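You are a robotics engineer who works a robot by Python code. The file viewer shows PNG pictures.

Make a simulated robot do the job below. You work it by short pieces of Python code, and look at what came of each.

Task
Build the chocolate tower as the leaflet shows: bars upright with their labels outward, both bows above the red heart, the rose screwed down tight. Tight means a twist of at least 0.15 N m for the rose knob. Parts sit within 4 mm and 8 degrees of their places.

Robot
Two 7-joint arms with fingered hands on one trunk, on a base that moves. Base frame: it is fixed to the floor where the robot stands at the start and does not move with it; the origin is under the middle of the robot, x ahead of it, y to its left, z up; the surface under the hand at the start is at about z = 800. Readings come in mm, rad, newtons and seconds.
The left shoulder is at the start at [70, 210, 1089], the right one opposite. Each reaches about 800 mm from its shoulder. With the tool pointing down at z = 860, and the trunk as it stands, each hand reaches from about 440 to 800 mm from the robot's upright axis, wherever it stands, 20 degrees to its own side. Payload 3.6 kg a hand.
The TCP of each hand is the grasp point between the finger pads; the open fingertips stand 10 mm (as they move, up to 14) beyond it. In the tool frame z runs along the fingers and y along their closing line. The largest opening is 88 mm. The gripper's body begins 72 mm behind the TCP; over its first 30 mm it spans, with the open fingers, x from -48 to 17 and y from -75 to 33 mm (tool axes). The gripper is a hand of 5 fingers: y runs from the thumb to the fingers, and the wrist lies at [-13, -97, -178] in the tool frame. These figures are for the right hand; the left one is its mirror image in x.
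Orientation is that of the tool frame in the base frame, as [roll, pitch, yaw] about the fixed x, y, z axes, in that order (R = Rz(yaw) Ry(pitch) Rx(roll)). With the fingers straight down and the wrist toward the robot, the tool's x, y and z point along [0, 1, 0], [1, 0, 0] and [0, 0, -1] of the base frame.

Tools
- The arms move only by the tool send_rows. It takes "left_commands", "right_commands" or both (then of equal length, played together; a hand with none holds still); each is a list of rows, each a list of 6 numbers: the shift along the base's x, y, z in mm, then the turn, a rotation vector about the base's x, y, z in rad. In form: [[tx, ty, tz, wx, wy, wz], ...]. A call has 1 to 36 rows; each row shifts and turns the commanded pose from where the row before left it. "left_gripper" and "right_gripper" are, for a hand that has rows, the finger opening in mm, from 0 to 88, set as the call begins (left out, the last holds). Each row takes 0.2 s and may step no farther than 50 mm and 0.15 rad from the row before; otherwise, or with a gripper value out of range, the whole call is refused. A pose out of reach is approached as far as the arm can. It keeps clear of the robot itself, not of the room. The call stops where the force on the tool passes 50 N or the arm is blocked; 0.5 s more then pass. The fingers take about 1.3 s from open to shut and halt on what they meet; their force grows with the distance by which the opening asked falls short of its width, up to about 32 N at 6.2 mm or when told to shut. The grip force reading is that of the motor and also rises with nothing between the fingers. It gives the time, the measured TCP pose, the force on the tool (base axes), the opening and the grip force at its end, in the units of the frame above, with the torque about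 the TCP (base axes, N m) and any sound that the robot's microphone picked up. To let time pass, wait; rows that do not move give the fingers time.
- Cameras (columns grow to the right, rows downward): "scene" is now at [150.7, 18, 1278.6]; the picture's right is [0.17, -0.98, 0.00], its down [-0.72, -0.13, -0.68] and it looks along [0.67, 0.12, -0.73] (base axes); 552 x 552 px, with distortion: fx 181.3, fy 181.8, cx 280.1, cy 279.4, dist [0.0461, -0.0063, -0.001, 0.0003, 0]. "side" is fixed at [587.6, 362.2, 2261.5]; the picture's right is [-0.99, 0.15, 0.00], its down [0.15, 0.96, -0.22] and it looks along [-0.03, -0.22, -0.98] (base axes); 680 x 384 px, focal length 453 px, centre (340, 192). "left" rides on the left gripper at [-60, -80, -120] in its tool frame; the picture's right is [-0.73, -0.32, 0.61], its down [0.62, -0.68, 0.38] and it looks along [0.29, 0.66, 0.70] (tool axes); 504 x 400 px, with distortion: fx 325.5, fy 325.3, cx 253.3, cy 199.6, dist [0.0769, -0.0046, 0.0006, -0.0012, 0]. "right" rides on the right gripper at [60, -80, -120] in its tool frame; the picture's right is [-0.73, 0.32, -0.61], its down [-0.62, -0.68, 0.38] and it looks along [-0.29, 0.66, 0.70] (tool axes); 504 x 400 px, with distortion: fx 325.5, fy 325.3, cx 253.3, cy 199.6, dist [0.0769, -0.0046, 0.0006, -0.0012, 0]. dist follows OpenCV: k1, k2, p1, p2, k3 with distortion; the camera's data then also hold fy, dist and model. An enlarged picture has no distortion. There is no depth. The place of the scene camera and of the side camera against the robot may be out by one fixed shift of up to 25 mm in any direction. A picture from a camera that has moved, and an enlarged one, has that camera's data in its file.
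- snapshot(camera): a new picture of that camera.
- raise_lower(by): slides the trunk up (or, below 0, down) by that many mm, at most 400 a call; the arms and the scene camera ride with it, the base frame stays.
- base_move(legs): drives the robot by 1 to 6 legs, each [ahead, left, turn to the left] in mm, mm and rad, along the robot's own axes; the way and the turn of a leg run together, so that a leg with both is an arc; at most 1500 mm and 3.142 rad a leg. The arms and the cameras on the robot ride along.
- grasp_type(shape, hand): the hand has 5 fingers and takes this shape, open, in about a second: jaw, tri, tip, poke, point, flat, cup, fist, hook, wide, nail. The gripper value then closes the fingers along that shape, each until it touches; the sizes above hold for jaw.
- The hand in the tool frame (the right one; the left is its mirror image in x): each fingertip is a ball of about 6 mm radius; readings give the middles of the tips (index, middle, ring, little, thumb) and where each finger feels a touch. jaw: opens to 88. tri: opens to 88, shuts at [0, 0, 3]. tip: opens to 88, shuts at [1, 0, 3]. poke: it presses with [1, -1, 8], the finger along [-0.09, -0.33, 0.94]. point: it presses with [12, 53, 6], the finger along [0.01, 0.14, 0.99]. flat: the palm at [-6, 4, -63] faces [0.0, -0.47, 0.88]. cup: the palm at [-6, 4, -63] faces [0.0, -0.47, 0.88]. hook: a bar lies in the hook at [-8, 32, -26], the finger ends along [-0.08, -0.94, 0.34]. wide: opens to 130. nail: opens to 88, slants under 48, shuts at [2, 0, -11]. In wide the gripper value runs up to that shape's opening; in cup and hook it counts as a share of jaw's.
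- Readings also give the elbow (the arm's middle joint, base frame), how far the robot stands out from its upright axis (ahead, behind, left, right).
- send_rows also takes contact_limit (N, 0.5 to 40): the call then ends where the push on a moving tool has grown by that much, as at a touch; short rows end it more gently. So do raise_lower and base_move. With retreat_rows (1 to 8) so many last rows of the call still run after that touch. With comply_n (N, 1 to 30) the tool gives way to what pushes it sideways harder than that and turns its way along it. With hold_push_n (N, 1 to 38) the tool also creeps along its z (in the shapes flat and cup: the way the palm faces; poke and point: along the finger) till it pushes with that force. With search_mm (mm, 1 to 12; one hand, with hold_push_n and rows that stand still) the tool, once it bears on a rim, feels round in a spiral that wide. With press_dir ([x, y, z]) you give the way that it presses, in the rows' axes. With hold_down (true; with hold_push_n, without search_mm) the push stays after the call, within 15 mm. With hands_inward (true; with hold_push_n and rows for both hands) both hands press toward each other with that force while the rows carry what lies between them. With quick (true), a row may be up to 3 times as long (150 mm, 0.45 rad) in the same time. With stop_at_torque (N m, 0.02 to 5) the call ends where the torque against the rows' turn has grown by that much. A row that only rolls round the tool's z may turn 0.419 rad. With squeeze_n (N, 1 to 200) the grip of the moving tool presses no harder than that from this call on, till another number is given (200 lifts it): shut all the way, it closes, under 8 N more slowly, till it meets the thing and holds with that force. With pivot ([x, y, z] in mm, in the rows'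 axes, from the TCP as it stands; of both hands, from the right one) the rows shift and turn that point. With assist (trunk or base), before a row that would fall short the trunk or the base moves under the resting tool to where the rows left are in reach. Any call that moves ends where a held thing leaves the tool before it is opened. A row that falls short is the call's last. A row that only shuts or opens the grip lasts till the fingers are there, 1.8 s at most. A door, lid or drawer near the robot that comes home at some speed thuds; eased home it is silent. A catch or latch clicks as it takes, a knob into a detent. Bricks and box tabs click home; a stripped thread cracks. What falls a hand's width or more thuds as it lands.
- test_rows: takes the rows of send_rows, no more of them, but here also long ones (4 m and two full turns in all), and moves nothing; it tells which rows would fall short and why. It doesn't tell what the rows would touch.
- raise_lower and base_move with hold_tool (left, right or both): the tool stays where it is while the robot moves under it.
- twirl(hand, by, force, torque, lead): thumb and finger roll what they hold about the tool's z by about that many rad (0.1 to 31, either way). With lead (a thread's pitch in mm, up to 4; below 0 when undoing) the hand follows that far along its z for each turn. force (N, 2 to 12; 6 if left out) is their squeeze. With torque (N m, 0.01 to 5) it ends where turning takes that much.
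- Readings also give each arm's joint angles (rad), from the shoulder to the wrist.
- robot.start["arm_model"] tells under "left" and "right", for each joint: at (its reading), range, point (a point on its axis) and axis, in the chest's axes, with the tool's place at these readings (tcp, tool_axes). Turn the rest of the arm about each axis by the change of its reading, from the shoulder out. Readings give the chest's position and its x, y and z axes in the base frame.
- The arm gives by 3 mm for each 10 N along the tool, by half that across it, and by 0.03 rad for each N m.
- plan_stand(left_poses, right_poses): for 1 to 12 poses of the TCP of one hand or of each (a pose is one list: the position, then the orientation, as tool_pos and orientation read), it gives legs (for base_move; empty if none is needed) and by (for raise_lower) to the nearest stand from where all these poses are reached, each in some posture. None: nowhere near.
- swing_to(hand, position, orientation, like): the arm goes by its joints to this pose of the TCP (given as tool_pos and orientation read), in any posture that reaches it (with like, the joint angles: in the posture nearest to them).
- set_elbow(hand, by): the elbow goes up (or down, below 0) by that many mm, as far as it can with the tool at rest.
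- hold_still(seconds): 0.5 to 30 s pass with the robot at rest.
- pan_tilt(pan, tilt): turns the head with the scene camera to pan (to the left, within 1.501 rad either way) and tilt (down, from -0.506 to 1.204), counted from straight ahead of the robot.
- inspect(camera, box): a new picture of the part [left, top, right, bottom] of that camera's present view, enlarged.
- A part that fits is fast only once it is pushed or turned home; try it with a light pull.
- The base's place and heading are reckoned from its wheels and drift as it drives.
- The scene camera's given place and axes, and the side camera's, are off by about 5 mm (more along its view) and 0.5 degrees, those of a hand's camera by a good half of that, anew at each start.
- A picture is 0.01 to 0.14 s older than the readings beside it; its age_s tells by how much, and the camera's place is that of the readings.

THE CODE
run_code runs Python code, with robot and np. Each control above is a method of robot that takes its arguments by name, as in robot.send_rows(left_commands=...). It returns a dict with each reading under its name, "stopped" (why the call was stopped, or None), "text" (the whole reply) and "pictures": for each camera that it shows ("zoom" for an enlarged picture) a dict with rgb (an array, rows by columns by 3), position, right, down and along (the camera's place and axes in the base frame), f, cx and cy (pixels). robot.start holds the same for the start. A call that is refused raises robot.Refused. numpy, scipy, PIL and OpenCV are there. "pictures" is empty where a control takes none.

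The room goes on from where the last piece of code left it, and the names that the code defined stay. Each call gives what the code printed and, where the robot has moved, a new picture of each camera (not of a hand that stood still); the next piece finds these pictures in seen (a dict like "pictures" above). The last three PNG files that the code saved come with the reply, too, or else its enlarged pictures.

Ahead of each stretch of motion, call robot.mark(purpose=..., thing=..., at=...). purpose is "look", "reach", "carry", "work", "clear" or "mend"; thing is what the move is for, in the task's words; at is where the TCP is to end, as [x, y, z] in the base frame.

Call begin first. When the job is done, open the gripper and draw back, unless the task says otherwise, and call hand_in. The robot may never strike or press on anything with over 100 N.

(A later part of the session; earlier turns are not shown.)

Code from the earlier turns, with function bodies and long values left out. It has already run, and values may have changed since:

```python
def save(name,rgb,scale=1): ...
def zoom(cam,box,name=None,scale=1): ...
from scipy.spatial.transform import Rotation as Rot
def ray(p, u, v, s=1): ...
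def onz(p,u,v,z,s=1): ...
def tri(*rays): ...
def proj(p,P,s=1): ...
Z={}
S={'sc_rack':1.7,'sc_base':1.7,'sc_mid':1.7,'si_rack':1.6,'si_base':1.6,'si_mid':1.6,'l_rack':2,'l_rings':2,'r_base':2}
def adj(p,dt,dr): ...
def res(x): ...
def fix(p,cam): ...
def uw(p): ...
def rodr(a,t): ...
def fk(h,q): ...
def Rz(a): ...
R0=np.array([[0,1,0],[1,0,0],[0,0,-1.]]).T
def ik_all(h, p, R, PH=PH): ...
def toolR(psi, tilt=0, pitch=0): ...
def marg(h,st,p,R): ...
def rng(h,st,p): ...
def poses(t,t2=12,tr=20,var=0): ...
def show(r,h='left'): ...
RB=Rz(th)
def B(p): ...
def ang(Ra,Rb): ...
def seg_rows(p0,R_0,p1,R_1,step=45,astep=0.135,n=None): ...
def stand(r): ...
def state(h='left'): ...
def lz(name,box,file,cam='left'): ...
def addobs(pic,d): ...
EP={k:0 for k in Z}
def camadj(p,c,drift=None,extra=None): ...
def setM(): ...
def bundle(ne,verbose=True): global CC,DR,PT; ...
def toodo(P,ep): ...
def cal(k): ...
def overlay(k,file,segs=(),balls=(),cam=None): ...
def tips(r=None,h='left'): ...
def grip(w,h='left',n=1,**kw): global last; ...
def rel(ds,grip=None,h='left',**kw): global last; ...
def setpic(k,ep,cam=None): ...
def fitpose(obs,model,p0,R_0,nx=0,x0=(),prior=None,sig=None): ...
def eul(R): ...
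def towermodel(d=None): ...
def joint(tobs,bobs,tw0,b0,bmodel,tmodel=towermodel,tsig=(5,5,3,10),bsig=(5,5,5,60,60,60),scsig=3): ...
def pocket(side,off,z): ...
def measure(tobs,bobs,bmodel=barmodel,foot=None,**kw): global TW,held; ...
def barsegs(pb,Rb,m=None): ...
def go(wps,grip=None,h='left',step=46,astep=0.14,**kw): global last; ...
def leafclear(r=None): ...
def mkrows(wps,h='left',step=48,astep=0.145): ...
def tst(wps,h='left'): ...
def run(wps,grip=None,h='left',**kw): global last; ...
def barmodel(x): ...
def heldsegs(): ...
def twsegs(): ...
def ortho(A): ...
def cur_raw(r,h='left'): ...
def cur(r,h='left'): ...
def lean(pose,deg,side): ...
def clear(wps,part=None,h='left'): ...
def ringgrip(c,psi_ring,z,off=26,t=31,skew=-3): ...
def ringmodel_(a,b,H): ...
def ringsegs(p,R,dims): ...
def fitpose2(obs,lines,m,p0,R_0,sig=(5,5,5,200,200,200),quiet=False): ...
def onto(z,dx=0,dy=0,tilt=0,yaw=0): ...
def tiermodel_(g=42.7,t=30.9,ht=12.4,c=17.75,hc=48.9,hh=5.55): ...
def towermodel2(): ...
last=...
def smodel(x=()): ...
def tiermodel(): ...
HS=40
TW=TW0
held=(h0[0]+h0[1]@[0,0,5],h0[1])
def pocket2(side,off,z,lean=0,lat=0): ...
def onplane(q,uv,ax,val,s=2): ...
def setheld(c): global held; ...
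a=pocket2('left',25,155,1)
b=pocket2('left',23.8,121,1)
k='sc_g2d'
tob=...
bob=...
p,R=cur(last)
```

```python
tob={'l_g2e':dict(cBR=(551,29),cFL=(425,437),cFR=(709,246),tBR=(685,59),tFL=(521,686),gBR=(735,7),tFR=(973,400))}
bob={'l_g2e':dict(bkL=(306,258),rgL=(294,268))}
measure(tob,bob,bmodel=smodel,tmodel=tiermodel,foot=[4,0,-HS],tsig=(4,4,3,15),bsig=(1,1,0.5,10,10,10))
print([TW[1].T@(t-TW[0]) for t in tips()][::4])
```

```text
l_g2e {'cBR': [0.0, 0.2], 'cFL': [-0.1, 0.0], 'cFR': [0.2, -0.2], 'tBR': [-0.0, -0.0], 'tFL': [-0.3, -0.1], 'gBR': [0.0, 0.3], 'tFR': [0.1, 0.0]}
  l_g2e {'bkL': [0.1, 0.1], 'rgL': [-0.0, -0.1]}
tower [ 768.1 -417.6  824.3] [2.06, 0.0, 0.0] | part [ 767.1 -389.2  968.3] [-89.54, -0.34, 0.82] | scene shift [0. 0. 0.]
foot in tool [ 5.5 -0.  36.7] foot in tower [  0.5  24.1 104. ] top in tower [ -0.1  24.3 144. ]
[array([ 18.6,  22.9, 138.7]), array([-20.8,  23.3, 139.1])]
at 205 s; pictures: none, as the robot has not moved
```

```python
rel([(0.4,-1.6,0)],contact_limit=3)
robot.mark(purpose='clear',thing='small green bar (left)',at=B([765,-392,1008]).tolist())
grip(40)
p_now=uw(cur(last)[0])
run([(p_now+[0,1.5,20],None),(p_now+[-1,4,42],None)])
lz('l_g2f',[220,190,420,390],'a.png');EP['l_g2f']=2;setM()
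```

```text
stopped: None | t 205.9 | pos [816.5, -280.3, 964.6] [3.105, 0.138, 1.717] | F [0.4, 1.1, 1.2] M [-0.01, -0.03, 0.01] | w 28.2 10.3
  q [1.506, 0.469, -2.039, 1.693, 0.684, -1.208, 2.115] elbow [683.6, -0.9, 1277.4] tips [0.3, 19.4, 3.0] [-0.9, -20.0, 1.3] {'left_touch': [[-1.2, 17.0, 3.0], None, None, None, [-1.4, -15.6, 1.9]]}
  table pose [ 766.8 -397.6  965.1] psi,tilt,pitch [-0.1 -7.8 -2.2]
stopped: None | t 207.6 | pos [816.2, -280.6, 963.8] [3.106, 0.138, 1.717] | F [0.4, 0.2, 0.8] M [0.0, 0.01, -0.01] | w 39.7 0.1
  q [1.504, 0.468, -2.039, 1.689, 0.684, -1.206, 2.114] elbow [683.6, -0.9, 1277.4] tips [-0.5, 26.1, 2.9] [-0.8, -26.2, 1.9] {}
  table pose [ 767.1 -397.3  964.4] psi,tilt,pitch [-0.  -7.8 -2.1]
stopped: None | t 208.6 | pos [814.0, -278.0, 1006.9] [3.106, 0.138, 1.717] | F [-0.7, -0.4, 1.0] M [0.0, -0.01, -0.05] | w 39.9 0.1
  q [1.618, 0.511, -2.025, 1.785, 0.775, -1.251, 2.08] elbow [679.7, 8.9, 1301.5] tips [-0.5, 26.1, 2.9] [-0.1, -27.0, 2.2] {}
  table pose [ 766.7 -390.6 1007.2] psi,tilt,pitch [-0.  -7.8 -2.1]
at 209 s; pictures: scene, left, side, a.png
```

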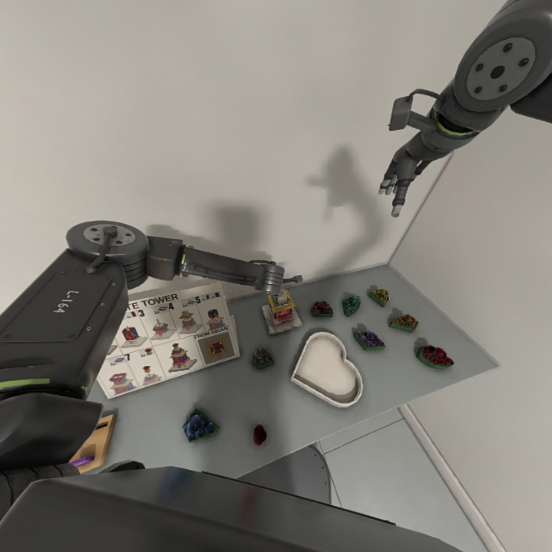

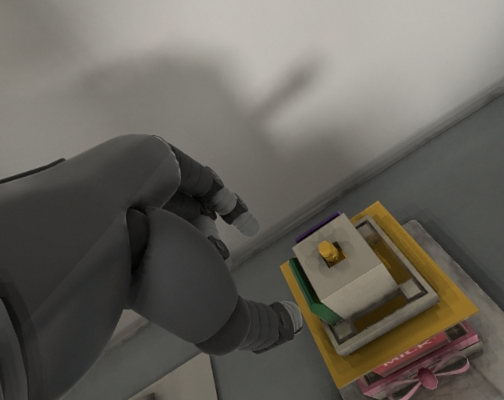

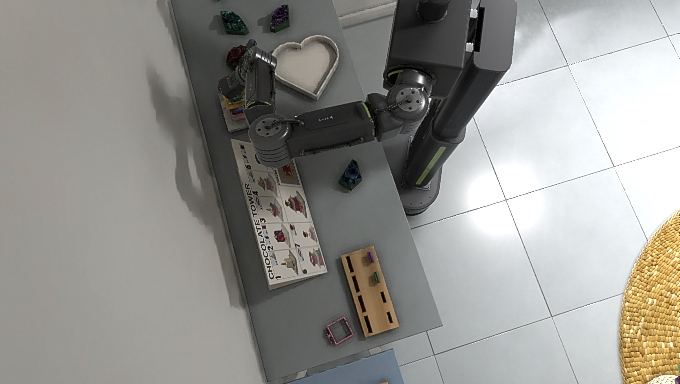

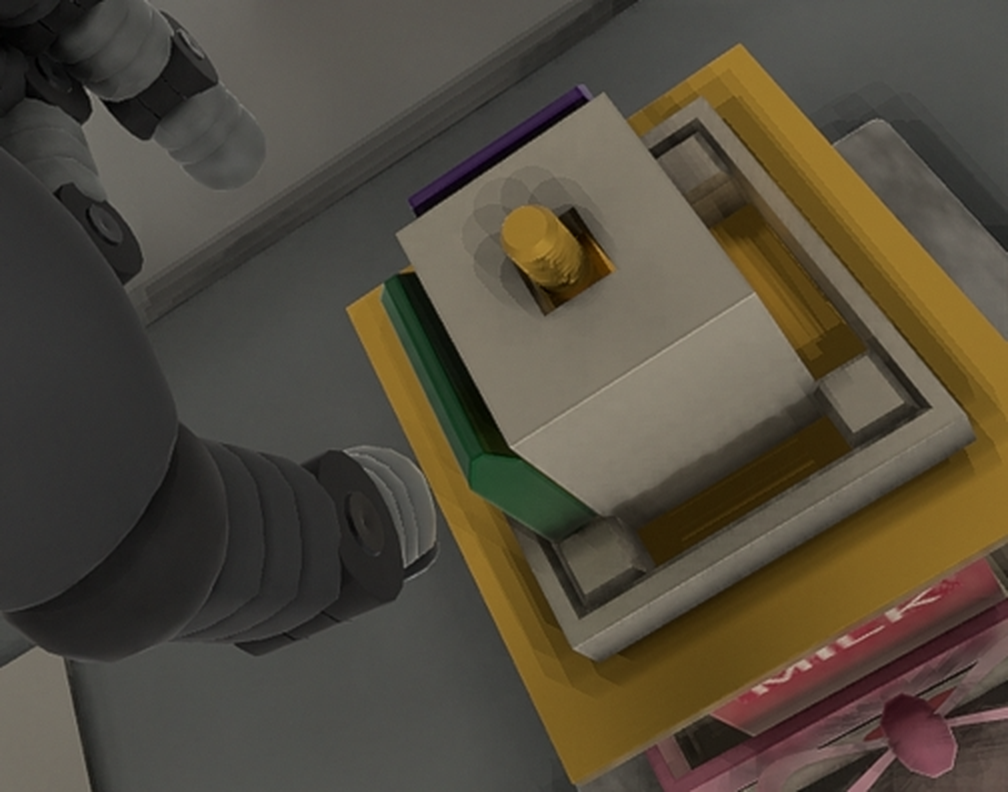

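```python
st=stand(last)
for t in (-4,0,4,8,12,16):
    print(t,[round(float(marg('left',st,p_,toolR(ps,t))),2) for p_,ps in [((508.5,260.5,847),-90),((508.5,260.5,890),-90),((769,-441,965),0),((769,-445,1025),0),((508.5,197,847),-90),((747,-418,965),-90),((745,-418,1025),-90)]])
```

```text
-4 [0.04, 0.02, 0.33, 0.31, 0.06, 0.77, 0.7]
0 [0.05, 0.08, 0.3, 0.29, 0.07, 0.77, 0.73]
4 [0.06, 0.13, 0.28, 0.26, 0.12, 0.79, 0.75]
8 [0.06, 0.17, 0.25, 0.24, 0.22, 0.8, 0.76]
12 [0.13, 0.21, 0.23, 0.22, 0.3, 0.8, 0.75]
16 [0.23, 0.18, 0.2, 0.19, 0.4, 0.79, 0.74]
at 209 s; pictures: none, as the robot has not moved
```

```python
wps=[((715,-340,1012),toolR(-14,-3)),((672,-210,990),toolR(-45,6)),((660,0,975),toolR(-68,12)),((620,130,965),toolR(-84,15)),((535,240,905),toolR(-89,15)),((508.5,260.5,877),toolR(-90,15))]
if tst(wps) and clear(wps)>20:
    robot.mark(purpose='reach',thing='small green bar (right)',at=B([508.5,260.5,847.6]).tolist())
    run(wps)
    lz('l_g3a',[220,200,380,360],'a.png');EP['l_g3a']=2;setM()
```

```text
19 every row is in reach
leaflet clearance (34.0, array([ 683., -242.,  995.]), 5)
stopped: None | t 214.0 | pos [461.7, 331.4, 876.1] [3.14, -0.26, 0.147] | F [-0.8, -0.3, -0.4] M [-0.01, 0.01, -0.01] | w 40.1 0.1
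  q [1.812, 2.389, -2.403, 1.292, 2.307, -1.182, -2.602] elbow [260.1, 255.1, 1235.7] tips [-0.5, 26.1, 2.9] [-0.1, -27.0, 2.2] {}
  table pose [506.3 260.6 877.9] psi,tilt,pitch [-90.   14.7  -0.1]
at 214 s; pictures: scene, left, side, a.png
```

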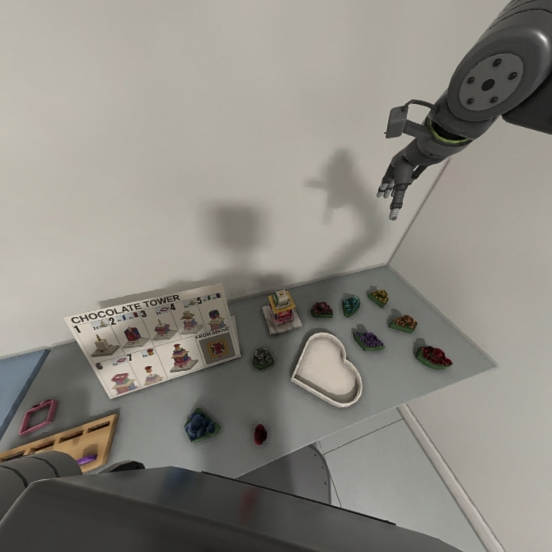

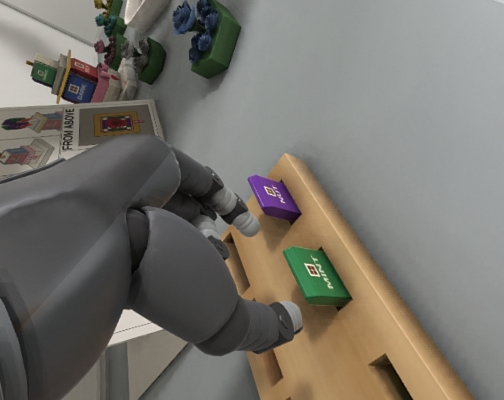

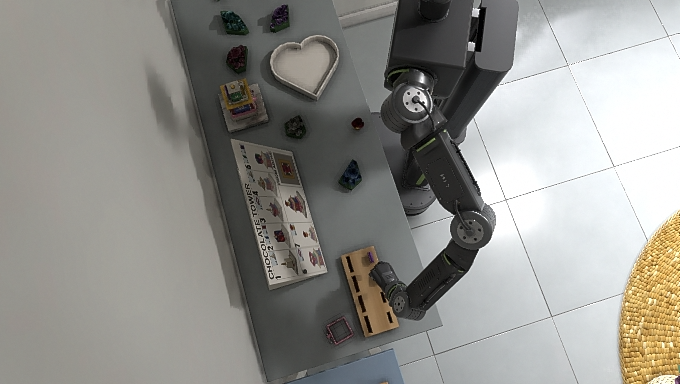

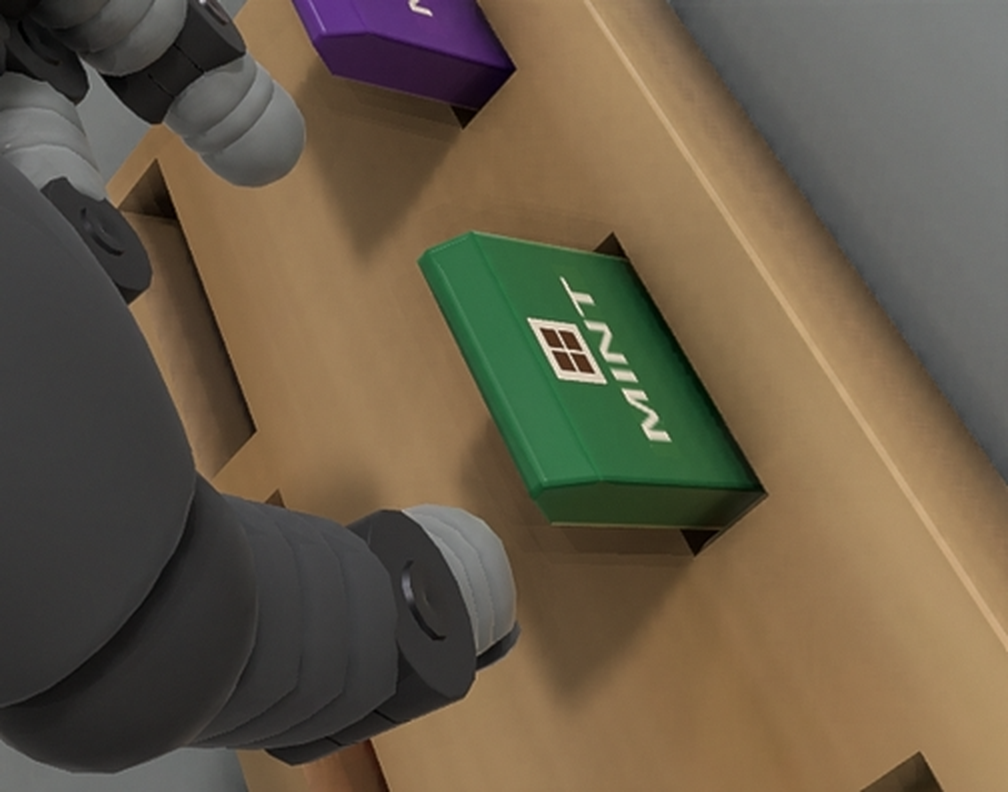

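```python
o=dict(rgR=(431,250),bkR=(418,262),chR=(473,232),rgL=(546,485),bkL=(532,497),chL=(600,480),cbL=(552,524))
pb,Rb_,_=fitpose({'l_g3a':o},smodel,B([504.6,260.5,851.6]),RB,sig=(5,5,1.5,20,20,50))
c=pb+Rb_@[4,0,0];print(uw(c),eul(Rb_))
q=cal('l_g3a');print([uw(onz(q,*o[n],851.6 if n[0]!='c' else 847.6,2)) for n in o])
T=tips();print(uw(T[0]),uw(T[4]),uw((T[0]+T[4])/2))
print(uw(onz(q,613,232,825,2)),uw(onz(q,768,494,825,2)),uw(onz(q,696,556,825,2)))
```

```text
fit rms 0.83 max 1.84 x []
[510.7 261.6 852.9] [0.49, 0.42, 0.49]
[array([510.7, 245.7, 851.6]), array([513. , 245.5, 851.6]), array([507.3, 245.3, 847.6]), array([510.7, 275.5, 851.6]), array([512.9, 275.4, 851.6]), array([507.4, 276.9, 847.6]), array([515.1, 277. , 847.6])]
[506.5 234.5 875. ] [506.8 287.6 875.7] [506.6 261.1 875.3]
[504.7 243.7 825. ] [504.6 279.4 825. ] [516.2 279.6 825. ]
at 214 s; pictures: none, as the robot has not moved
```

```python
rel([(4.0,0.1,-14),(0,0,-16.2)],contact_limit=3)
if last['stopped'] is None:
    grip(0,squeeze_n=10)
lz('l_g3b',[200,180,370,350],'a.png');EP['l_g3b']=2;setM()
```

```text
stopped: None | t 215.8 | pos [467.7, 331.4, 846.9] [3.138, -0.259, 0.145] | F [-0.3, -0.2, 0.1] M [0.01, -0.01, 0.0] | w 40.1 0.0
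  q [1.941, 2.37, -2.499, 1.18, 2.281, -1.183, -2.641] elbow [273.5, 254.4, 1209.6] tips [-0.5, 26.1, 2.9] [-0.1, -27.0, 2.2] {}
  table pose [511.2 260.3 845.7] psi,tilt,pitch [-90.2  15.   -0.1]
stopped: None | t 217.0 | pos [467.8, 331.4, 846.8] [3.138, -0.259, 0.145] | F [0.5, 0.6, 0.0] M [0.0, -0.04, -0.02] | w 28.8 9.9
  q [1.941, 2.37, -2.499, 1.182, 2.281, -1.183, -2.641] elbow [273.5, 254.4, 1209.6] tips [-0.4, 18.8, 2.2] [-0.7, -20.4, 2.6] {'left_touch': [[0.4, 14.7, 3.0], None, None, None, [0.3, -16.5, 2.1]]}
  table pose [511.2 260.4 845.5] psi,tilt,pitch [-90.2  15.   -0.1]
at 217 s; pictures: scene, left, side, a.png
```

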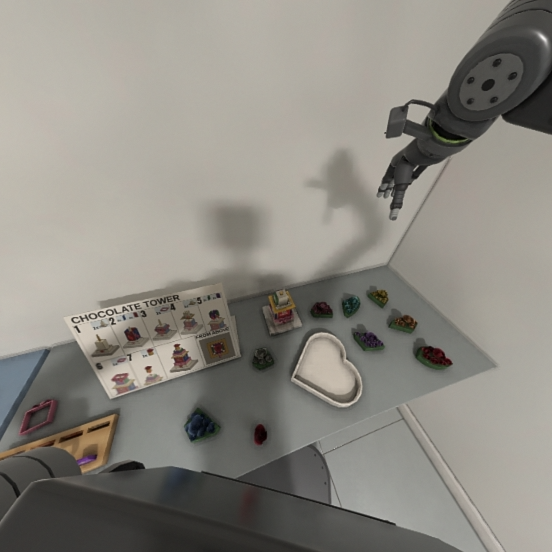

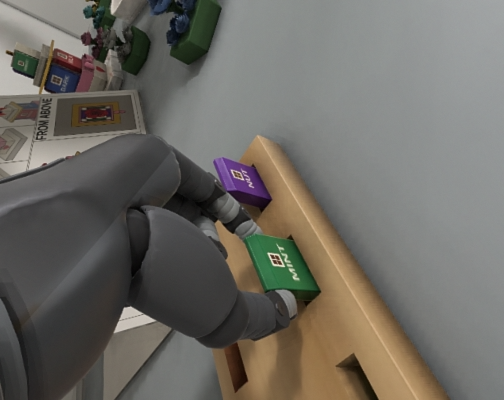

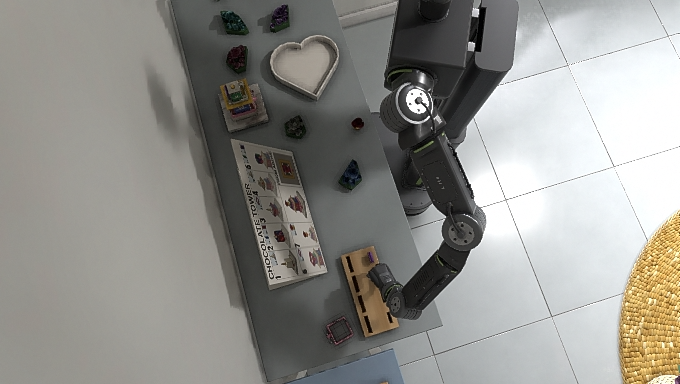

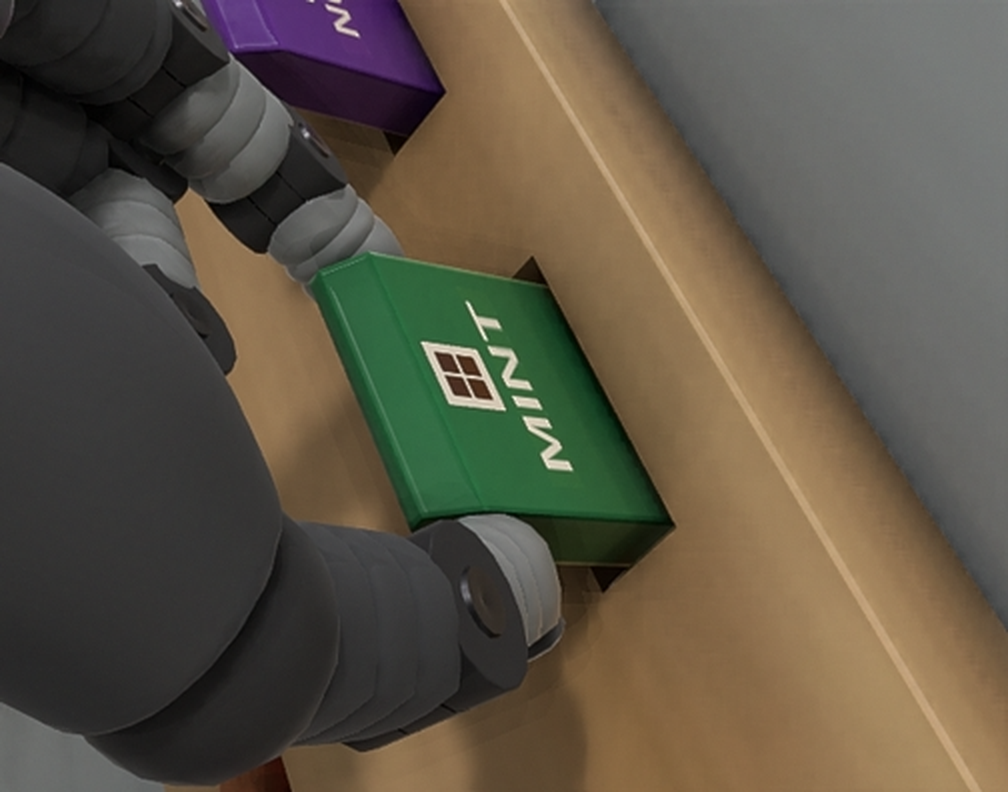

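```python
setheld([511,261,852])
TW=(B([769.3,-418.3,824.6]),RB@Rz(np.radians(1.2)))
hv,Rh=pocket2('right',27,160,0.5);print(hv,Rot.from_matrix(Rh@R0.T).as_euler('ZXY',degrees=True))
p_now=uw(cur(last)[0])
wps=[(p_now+[0,0,12],None),(p_now+[0,0,47],None,2),((545,238,930),toolR(-89,15)),((622,130,985),toolR(-84,15)),((658,0,988),toolR(-72,14)),((672,-205,995),toolR(-52,12)),((698,-395,1020),toolR(-20,15)),((735,-448,1024),toolR(-6,15)),(hv,Rh)]
ok=tst(wps);cl=clear(wps,[[0,0,-5]])
if ok and cl>20:
    robot.mark(purpose='carry',thing='small green bar (right)',at=B(pocket2('right',22.5,105)[0]).tolist())
    run(wps);print(leafclear())
    lz('l_g3c',[200,190,400,390],'a.png');EP['l_g3c']=2
    k='sc_g3c';Z[k]=zoom('scene',[258,272,308,322],'c.png',1.7);S[k]=1.7;EP[k]=2;setM()
```

```text
[-8.9 -0.7 32.3]
[ 770.5 -445.4 1018.1] [ 1.  15.5 -0.1]
24 every row is in reach
leaflet clearance (46.0, array([ 674., -220.,  997.]), 5)
stopped: None | t 223.4 | pos [830.1, -330.1, 1018.5] [3.137, -0.272, 1.736] | F [-0.2, 0.2, 0.3] M [-0.01, -0.03, -0.02] | w 26.2 9.9
  q [1.695, 0.038, -2.185, 1.244, 1.251, -1.367, 1.719] elbow [662.5, -129.3, 1331.3] tips [-0.4, 18.8, 2.2] [0.0, -20.2, 1.7] {'left_touch': [[-0.3, 15.2, 2.9], None, None, None, [0.0, -17.0, 2.0]]}
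  table pose [ 772.7 -446.7 1020.1] psi,tilt,pitch [ 0.9 15.6 -0.4]
278.4
at 223 s; pictures: scene, left, side, a.png, c.png
```

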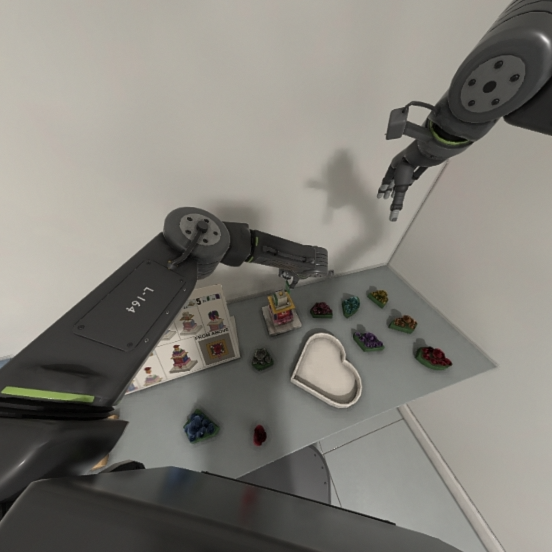

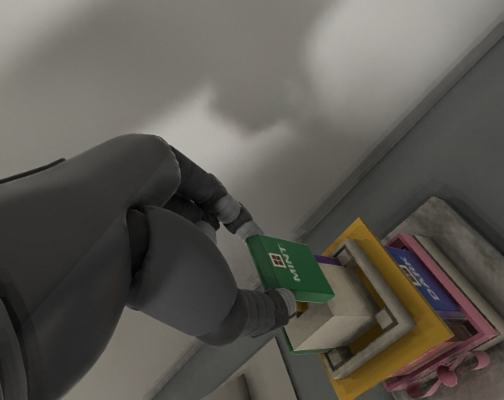

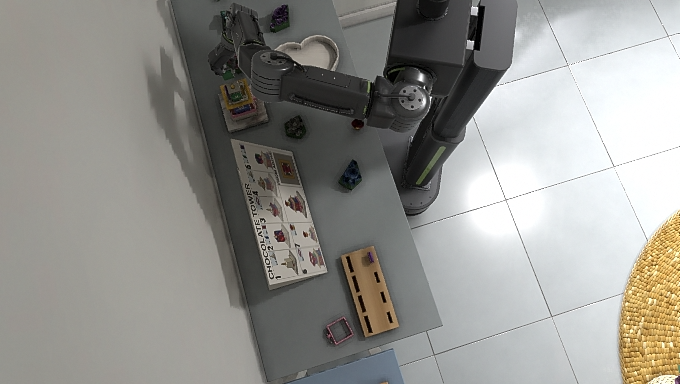

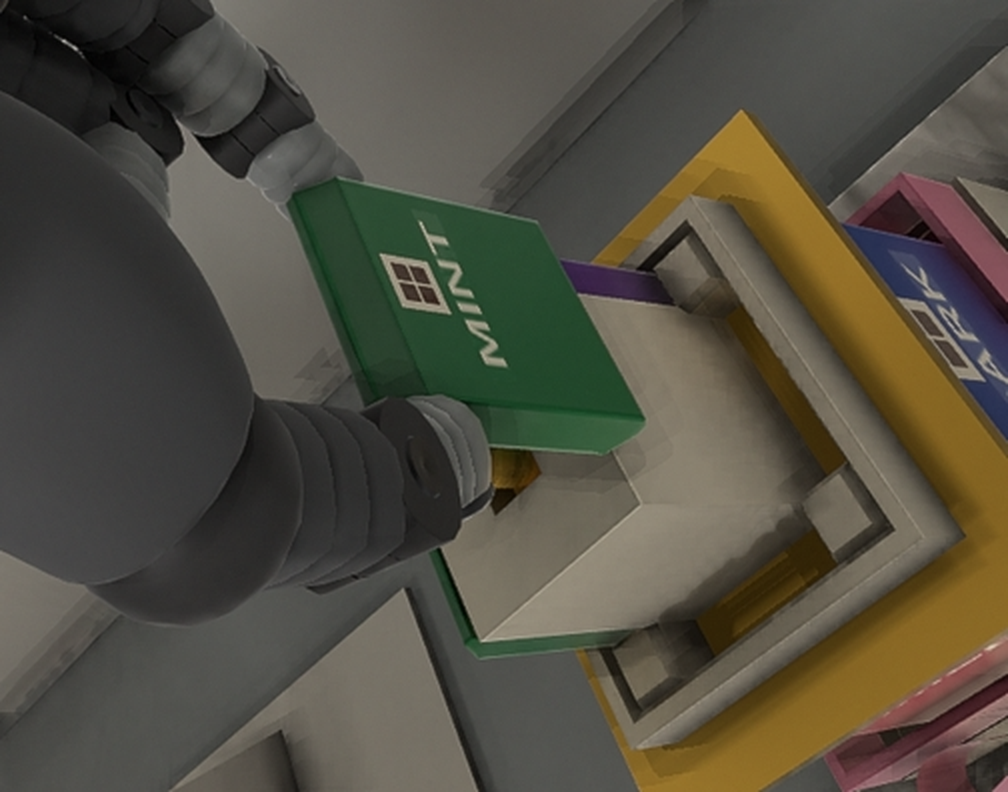

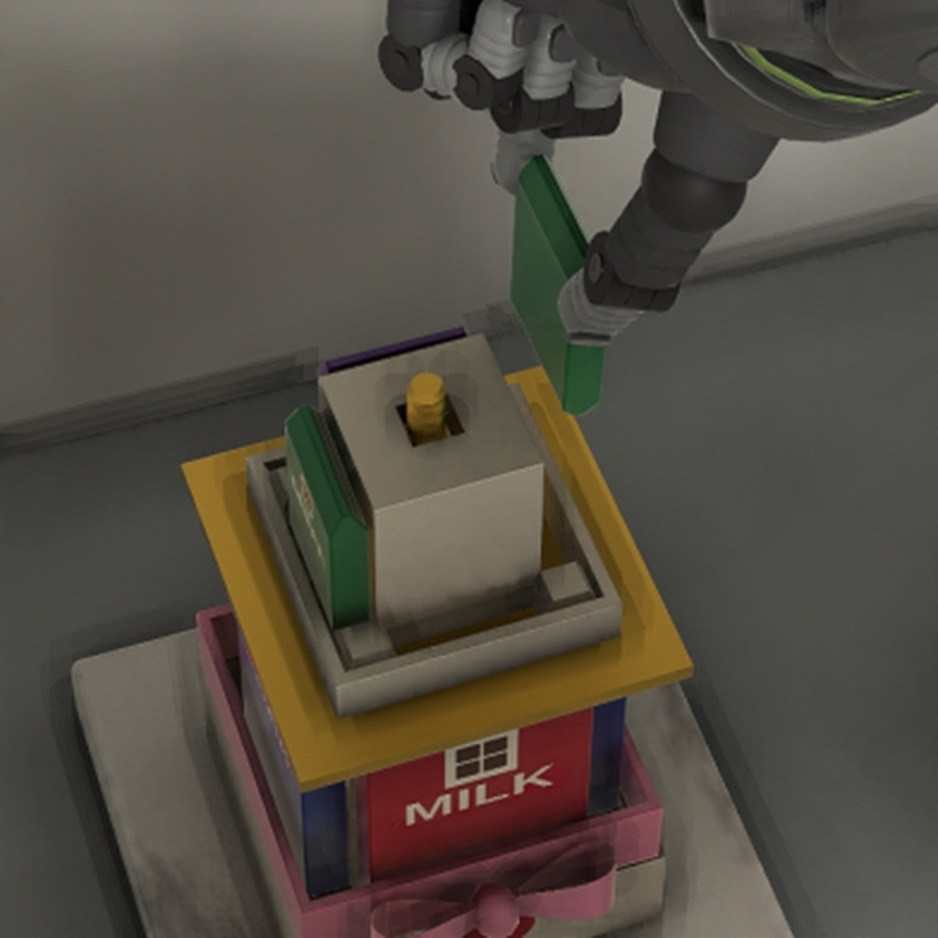

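```python
tob={'l_g3c':dict(cFR=(640,503),cFL=(480,641),tBR=(692,196),tFR=(921,538),tFL=(636,749),gBR=(741,110)),
     'sc_g3c':dict(cBL=(319,376),cBR=(483,334),cFR=(543,462),cFL=(374,507),tBL=(247,456),tFL=(335,686),tFR=(622,606),gBL=(181,465),gBR=(541,367),gFR=(693,670))}
bob={'l_g3c':dict(chR=(337,177),rgR=(297,192),botR=(537,221),botL=(646,420),botLb=(604,454)),
     'sc_g3c':dict(botLb=(562,409),botL=(600,401),botRb=(511,297),cbR=(519,178),bkR=(534,156))}
measure(tob,bob,bmodel=smodel,tmodel=tiermodel,foot=[4,0,-HS],tsig=(4,4,3,25),bsig=(3,3,2,40,40,40))
```

```text
l_g3c {'cFR': [0.1, 0.1], 'cFL': [0.1, -0.1], 'tBR': [-0.4, -0.0], 'tFR': [0.3, -0.1], 'tFL': [-0.8, 0.1], 'gBR': [0.7, -0.0]}
  sc_g3c {'cBL': [-0.0, 0.4], 'cBR': [-0.1, -0.1], 'cFR': [-0.1, 0.1], 'cFL': [0.0, 0.5], 'tBL': [-0.2, 0.2], 'tFL': [0.2, -0.1], 'tFR': [-0.3, -0.6], 'gBL': [-0.1, 0.2], 'gBR': [1.5, -0.2], 'gFR': [-0.2, -0.6]}
  l_g3c {'chR': [0.0, -0.0], 'rgR': [0.4, 0.0], 'botR': [-0.2, -0.3], 'botL': [-0.1, -0.0], 'botLb': [-0.2, 0.3]}
  sc_g3c {'botLb': [0.4, 0.3], 'botL': [0.4, 0.0], 'botRb': [-0.1, -0.4], 'cbR': [-0.4, -0.6], 'bkR': [-0.1, 0.8]}
tower [ 768.1 -419.   825.8] [1.57, 0.0, 0.0] | part [ 770.8 -451.3 1024.6] [90.78, -1.31, 0.68] | scene shift [ 1.4  0.1 -1.5]
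foot in tool [-9.2 -2.6 34.1] foot in tower [  1.4 -27.4 158.9] top in tower [  1.9 -28.3 198.9]
at 223 s; pictures: none, as the robot has not moved
```

```python
a=pocket2('right',25,146,1);b=pocket2('right',23.6,121,1);print(a[0],b[0],Rot.from_matrix(b[1]@R0.T).as_euler('ZXY',degrees=True))
run([a,(b[0],b[1],2)],contact_limit=3)
lz('l_g3d',[200,190,400,390],'a.png');EP['l_g3d']=2
k='sc_g3d';Z[k]=zoom('scene',[262,278,306,322],'c.png',1.7);S[k]=1.7;EP[k]=2;setM()
```

```text
[ 770.8 -444.1 1007.2] [ 770.7 -442.7  982.2] [ 1.9 15.3 -1.1]
stopped: None | t 225.4 | pos [827.6, -324.6, 980.8] [3.132, -0.264, 1.751] | F [0.5, 0.4, 0.2] M [0.0, 0.0, -0.03] | w 26.2 9.8
  q [1.627, 0.021, -2.227, 1.21, 1.216, -1.323, 1.775] elbow [664.0, -134.9, 1306.9] tips [-0.4, 18.8, 2.2] [0.0, -20.2, 1.7] {'left_touch': [[-0.2, 15.4, 2.8], None, None, None, [-0.1, -16.6, 1.8]]}
  table pose [ 770.8 -442.4  981.3] psi,tilt,pitch [ 1.9 15.1 -0.5]
at 225 s; pictures: scene, left, side, a.png, c.png
```

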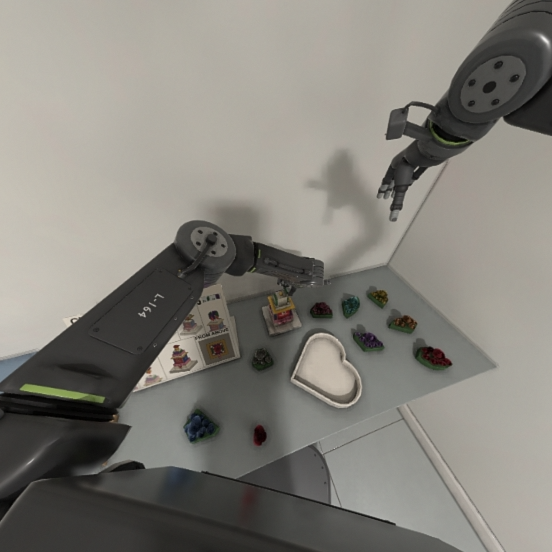

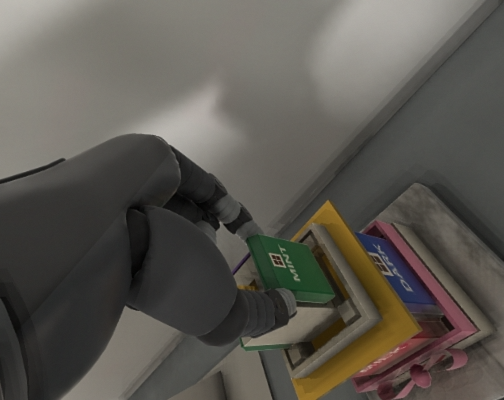

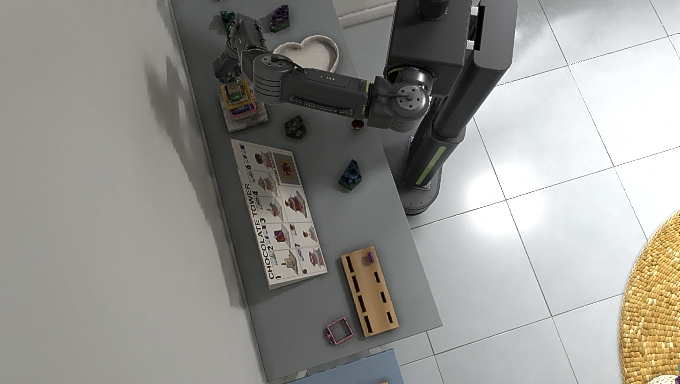

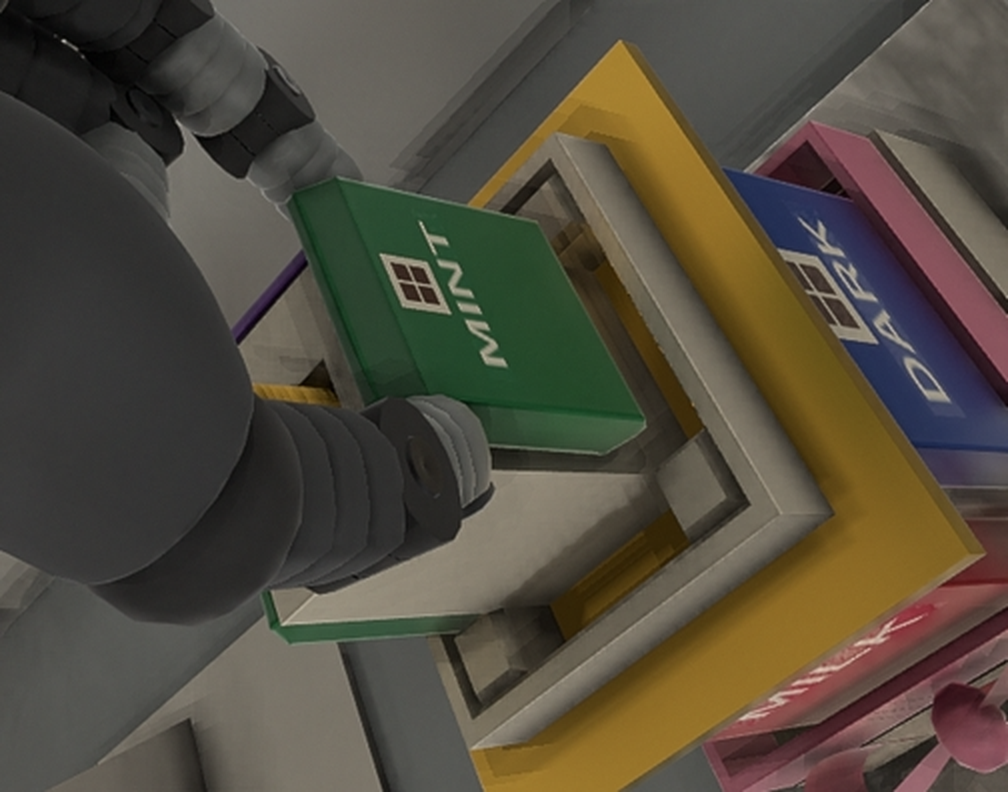

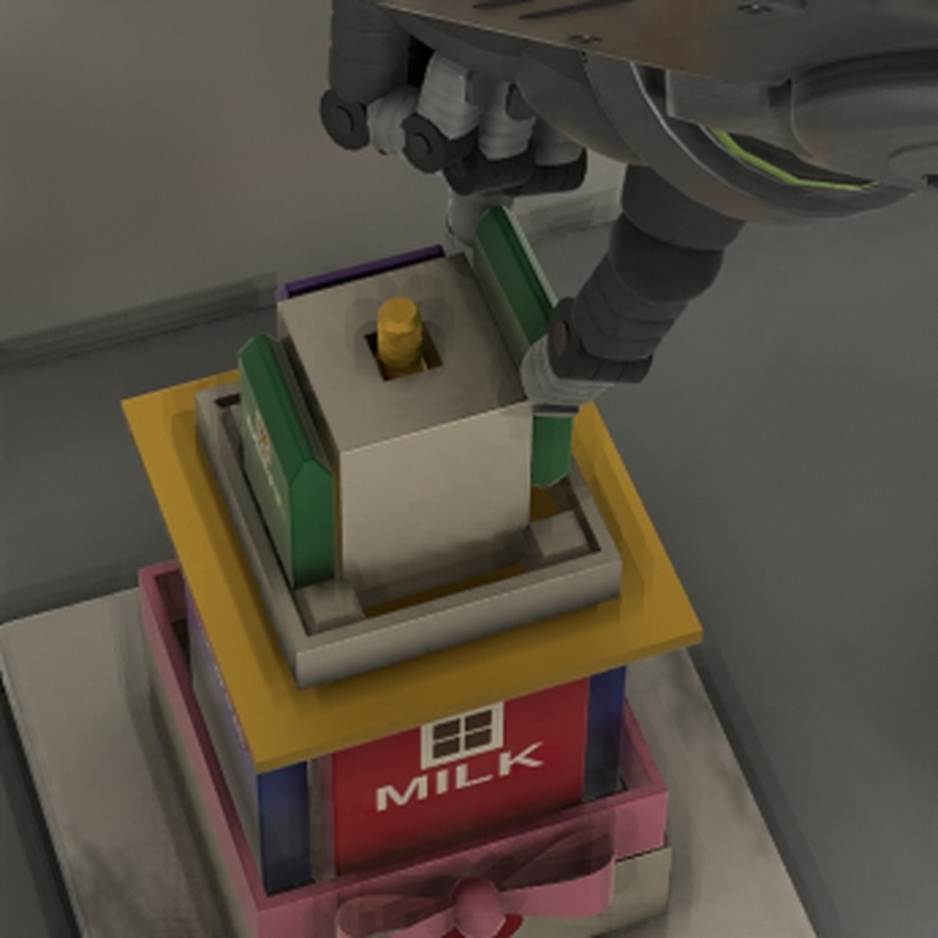

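```python
tob={'l_g3d':dict(cFL=(281,625),tBR=(555,132),tFR=(779,514),tFL=(470,750),gBR=(620,40),gFR=(973,552)),
     'sc_g3d':dict(cBL=(277,301),cBR=(463,253),cFL=(340,450),tBL=(196,392),tFL=(297,654),tFR=(621,562),gBL=(121,402),gFR=(702,633))}
bob={'l_g3d':dict(chR=(337,177),rgR=(297,192),botR=(537,221),botL=(646,420),botLb=(604,454)),
     'sc_g3d':dict(botL=(569,472),cbR=(476,231),bkR=(492,207))}
measure(tob,bob,bmodel=smodel,tmodel=tiermodel,foot=[4,0,-HS],tsig=(4,4,3,25),bsig=(1.5,1.5,1,15,15,15))
```

```text
l_g3d {'cFL': [-0.1, -0.2], 'tBR': [-0.2, -0.0], 'tFR': [0.0, -0.1], 'tFL': [-0.4, -0.1], 'gBR': [0.5, -0.0], 'gFR': [0.1, 0.3]}
  sc_g3d {'cBL': [0.1, 0.3], 'cBR': [0.1, -0.0], 'cFL': [0.1, 0.5], 'tBL': [-0.2, 0.2], 'tFL': [0.0, -0.2], 'tFR': [-0.1, -0.6], 'gBL': [-0.1, 0.2], 'gFR': [-0.0, -0.2]}
  l_g3d {'chR': [0.1, -0.0], 'rgR': [0.4, 0.1], 'botR': [-0.2, -0.3], 'botL': [-0.1, -0.0], 'botLb': [-0.2, 0.3]}
  sc_g3d {'botL': [0.4, -0.1], 'cbR': [-0.3, -0.7], 'bkR': [-0.0, 0.8]}
tower [ 767.8 -420.   824.6] [1.6, 0.0, 0.0] | part [ 768.8 -447.2  985.9] [91.78, -0.83, 0.41] | scene shift [ 1.7 -0.9 -3.2]
foot in tool [-9.3 -2.7 34. ] foot in tower [  0.  -22.6 121.4] top in tower [  0.3 -23.1 161.4]
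at 225 s; pictures: none, as the robot has not moved
```

```python
rel([(0,0,-8),(0,0,-7),(0,0.3,-4)],contact_limit=3)
lz('l_g3e',[200,170,400,370],'a.png');EP['l_g3e']=2
k='sc_g3e';Z[k]=zoom('scene',[262,278,306,322],'c.png',1.7);S[k]=1.7;EP[k]=2;setM()
p,R=cur(last);print(TW[1].T@(p+R@held[0]-TW[0]))
```

```text
stopped: stopped in row 2 (left hand): the force on the tool changed by as much as was asked; the commanded pose now lies on the row's line, as far along as the tool got | t 226.6 | pos [826.5, -325.1, 975.6] [3.132, -0.264, 1.751] | F [0.5, -0.3, -0.5] M [0.0, 0.03, 0.0] | w 25.3 9.9
  q [1.613, 0.021, -2.224, 1.206, 1.203, -1.323, 1.782] elbow [665.7, -133.6, 1306.9] tips [0.5, 18.2, 3.7] [1.4, -19.4, 2.3] {'left_touch': [[0.1, 15.4, 2.5], None, None, None, [1.6, -16.1, 2.9]]}
  table pose [ 770.3 -441.9  975.9] psi,tilt,pitch [ 1.8 15.1 -0.6]
[ -0.4 -22.  116. ]
at 227 s; pictures: scene, left, side, a.png, c.png
```

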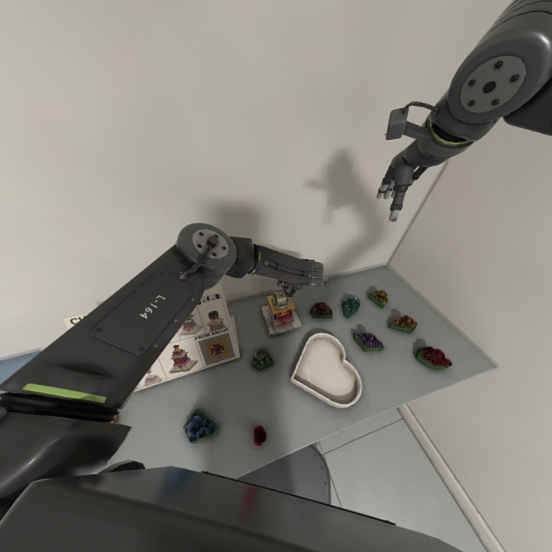

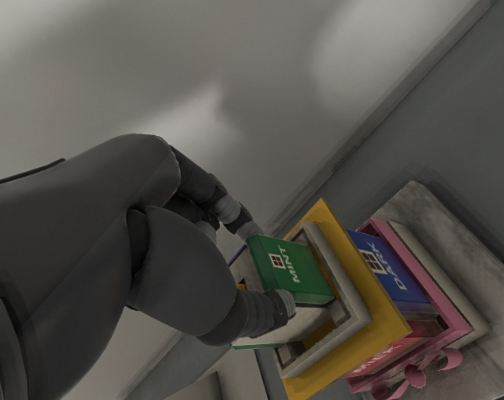

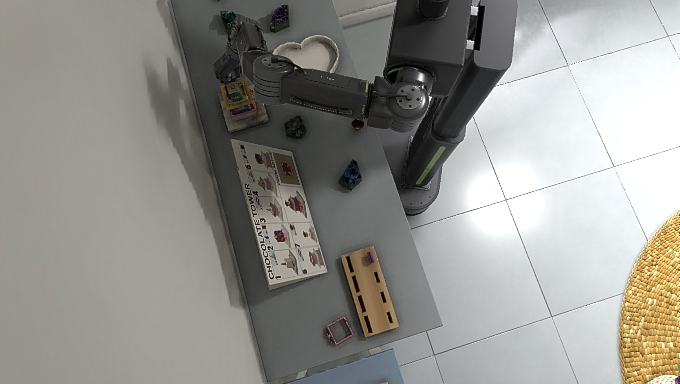

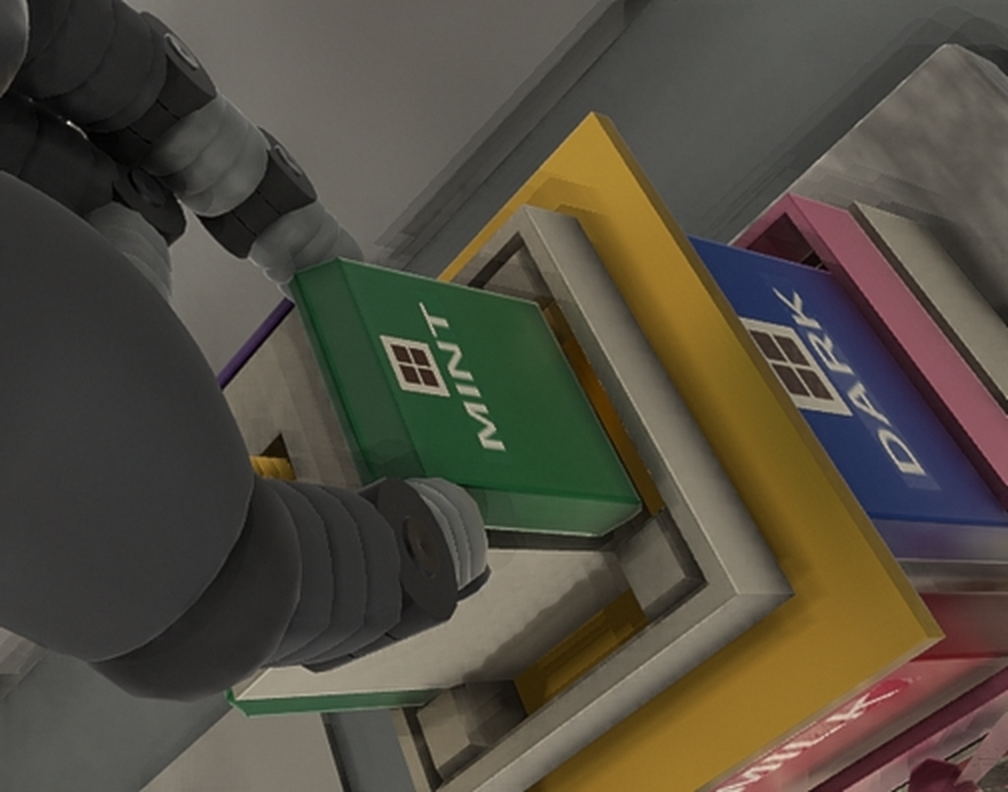

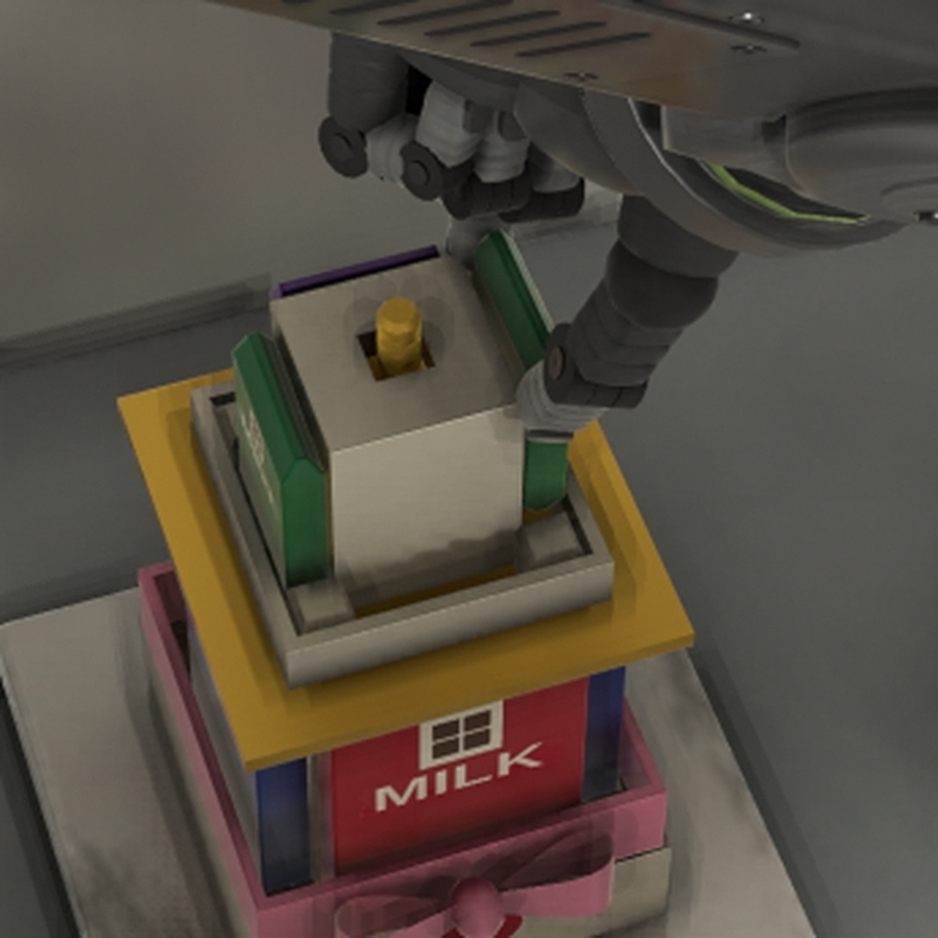

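```python
tob={'l_g3e':dict(cFL=(234,701),tBR=(525,205),tFR=(739,596),gBR=(591,112),gFR=(933,638)),
     'sc_g3e':dict(cBL=(271,301),cBR=(457,254),cFL=(331,452),tBL=(190,391),tFL=(287,654),tFR=(612,565),gBL=(117,400),gFR=(693,635))}
bob={'l_g3e':dict(chR=(338,258),rgR=(298,272),botR=(536,302),botL=(641,503),botLb=(599,536)),
     'sc_g3e':dict(botL=(565,496),cbR=(475,256),bkR=(491,232))}
measure(tob,bob,bmodel=smodel,tmodel=tiermodel,foot=[4,0,-HS],tsig=(4,4,3,40),bsig=(1.5,1.5,1,20,20,20))
print([TW[1].T@(t-TW[0]) for t in tips()][::4])
```

```text
l_g3e {'cFL': [-0.0, -0.1], 'tBR': [-0.5, 0.0], 'tFR': [-0.1, -0.1], 'gBR': [0.6, 0.1], 'gFR': [0.0, 0.1]}
  sc_g3e {'cBL': [0.1, 0.3], 'cBR': [0.2, 0.1], 'cFL': [0.1, 0.2], 'tBL': [-0.0, 0.1], 'tFL': [-0.0, -0.3], 'tFR': [-0.0, -0.6], 'gBL': [-0.1, 0.2], 'gFR': [-0.0, 0.2]}
  l_g3e {'chR': [-0.0, -0.1], 'rgR': [0.3, 0.1], 'botR': [-0.2, -0.2], 'botL': [0.1, -0.0], 'botLb': [-0.1, 0.3]}
  sc_g3e {'botL': [0.3, -0.1], 'cbR': [-0.4, -0.8], 'bkR': [-0.0, 0.8]}
tower [ 767.8 -418.7  825.7] [0.79, 0.0, 0.0] | part [ 767.9 -446.7  981. ] [91.12, -1.27, 0.44] | scene shift [ 1.2 -0.6 -1.6]
foot in tool [-8.9 -3.  33.6] foot in tower [ -0.6 -23.  115.4] top in tower [ -0.3 -23.9 155.3]
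[array([ 20.4, -21.4, 146.9]), array([-17.3, -21.5, 148.2])]
at 227 s; pictures: none, as the robot has not moved
```

```python
rel([(0.4,-1.2,-1,0.035,0,0),(0,0,-5),(0,0,-4),(0,0,-3)],contact_limit=3)
lz('l_g3f',[200,170,400,370],'a.png');EP['l_g3f']=2
k='sc_g3f';Z[k]=zoom('scene',[262,278,306,322],'c.png',1.7);S[k]=1.7;EP[k]=2;setM()
p,R=cur(last);print(TW[1].T@(p+R@held[0]-TW[0]))
```

```text
stopped: None | t 227.9 | pos [826.6, -327.2, 964.1] [3.127, -0.303, 1.754] | F [-0.5, 0.7, 1.4] M [0.01, 0.02, 0.0] | w 25.5 10.1
  q [1.569, -0.019, -2.232, 1.126, 1.204, -1.337, 1.742] elbow [656.1, -147.4, 1292.8] tips [0.5, 18.2, 3.7] [1.4, -19.4, 2.3] {'left_touch': [[0.2, 14.7, 3.4], None, None, None, [1.2, -17.1, 2.3]]}
  table pose [ 770.7 -443.3  965.5] psi,tilt,pitch [ 1.9 17.3 -0.8]
[ -0.  -23.1 105. ]
at 228 s; pictures: scene, left, side, a.png, c.png
```

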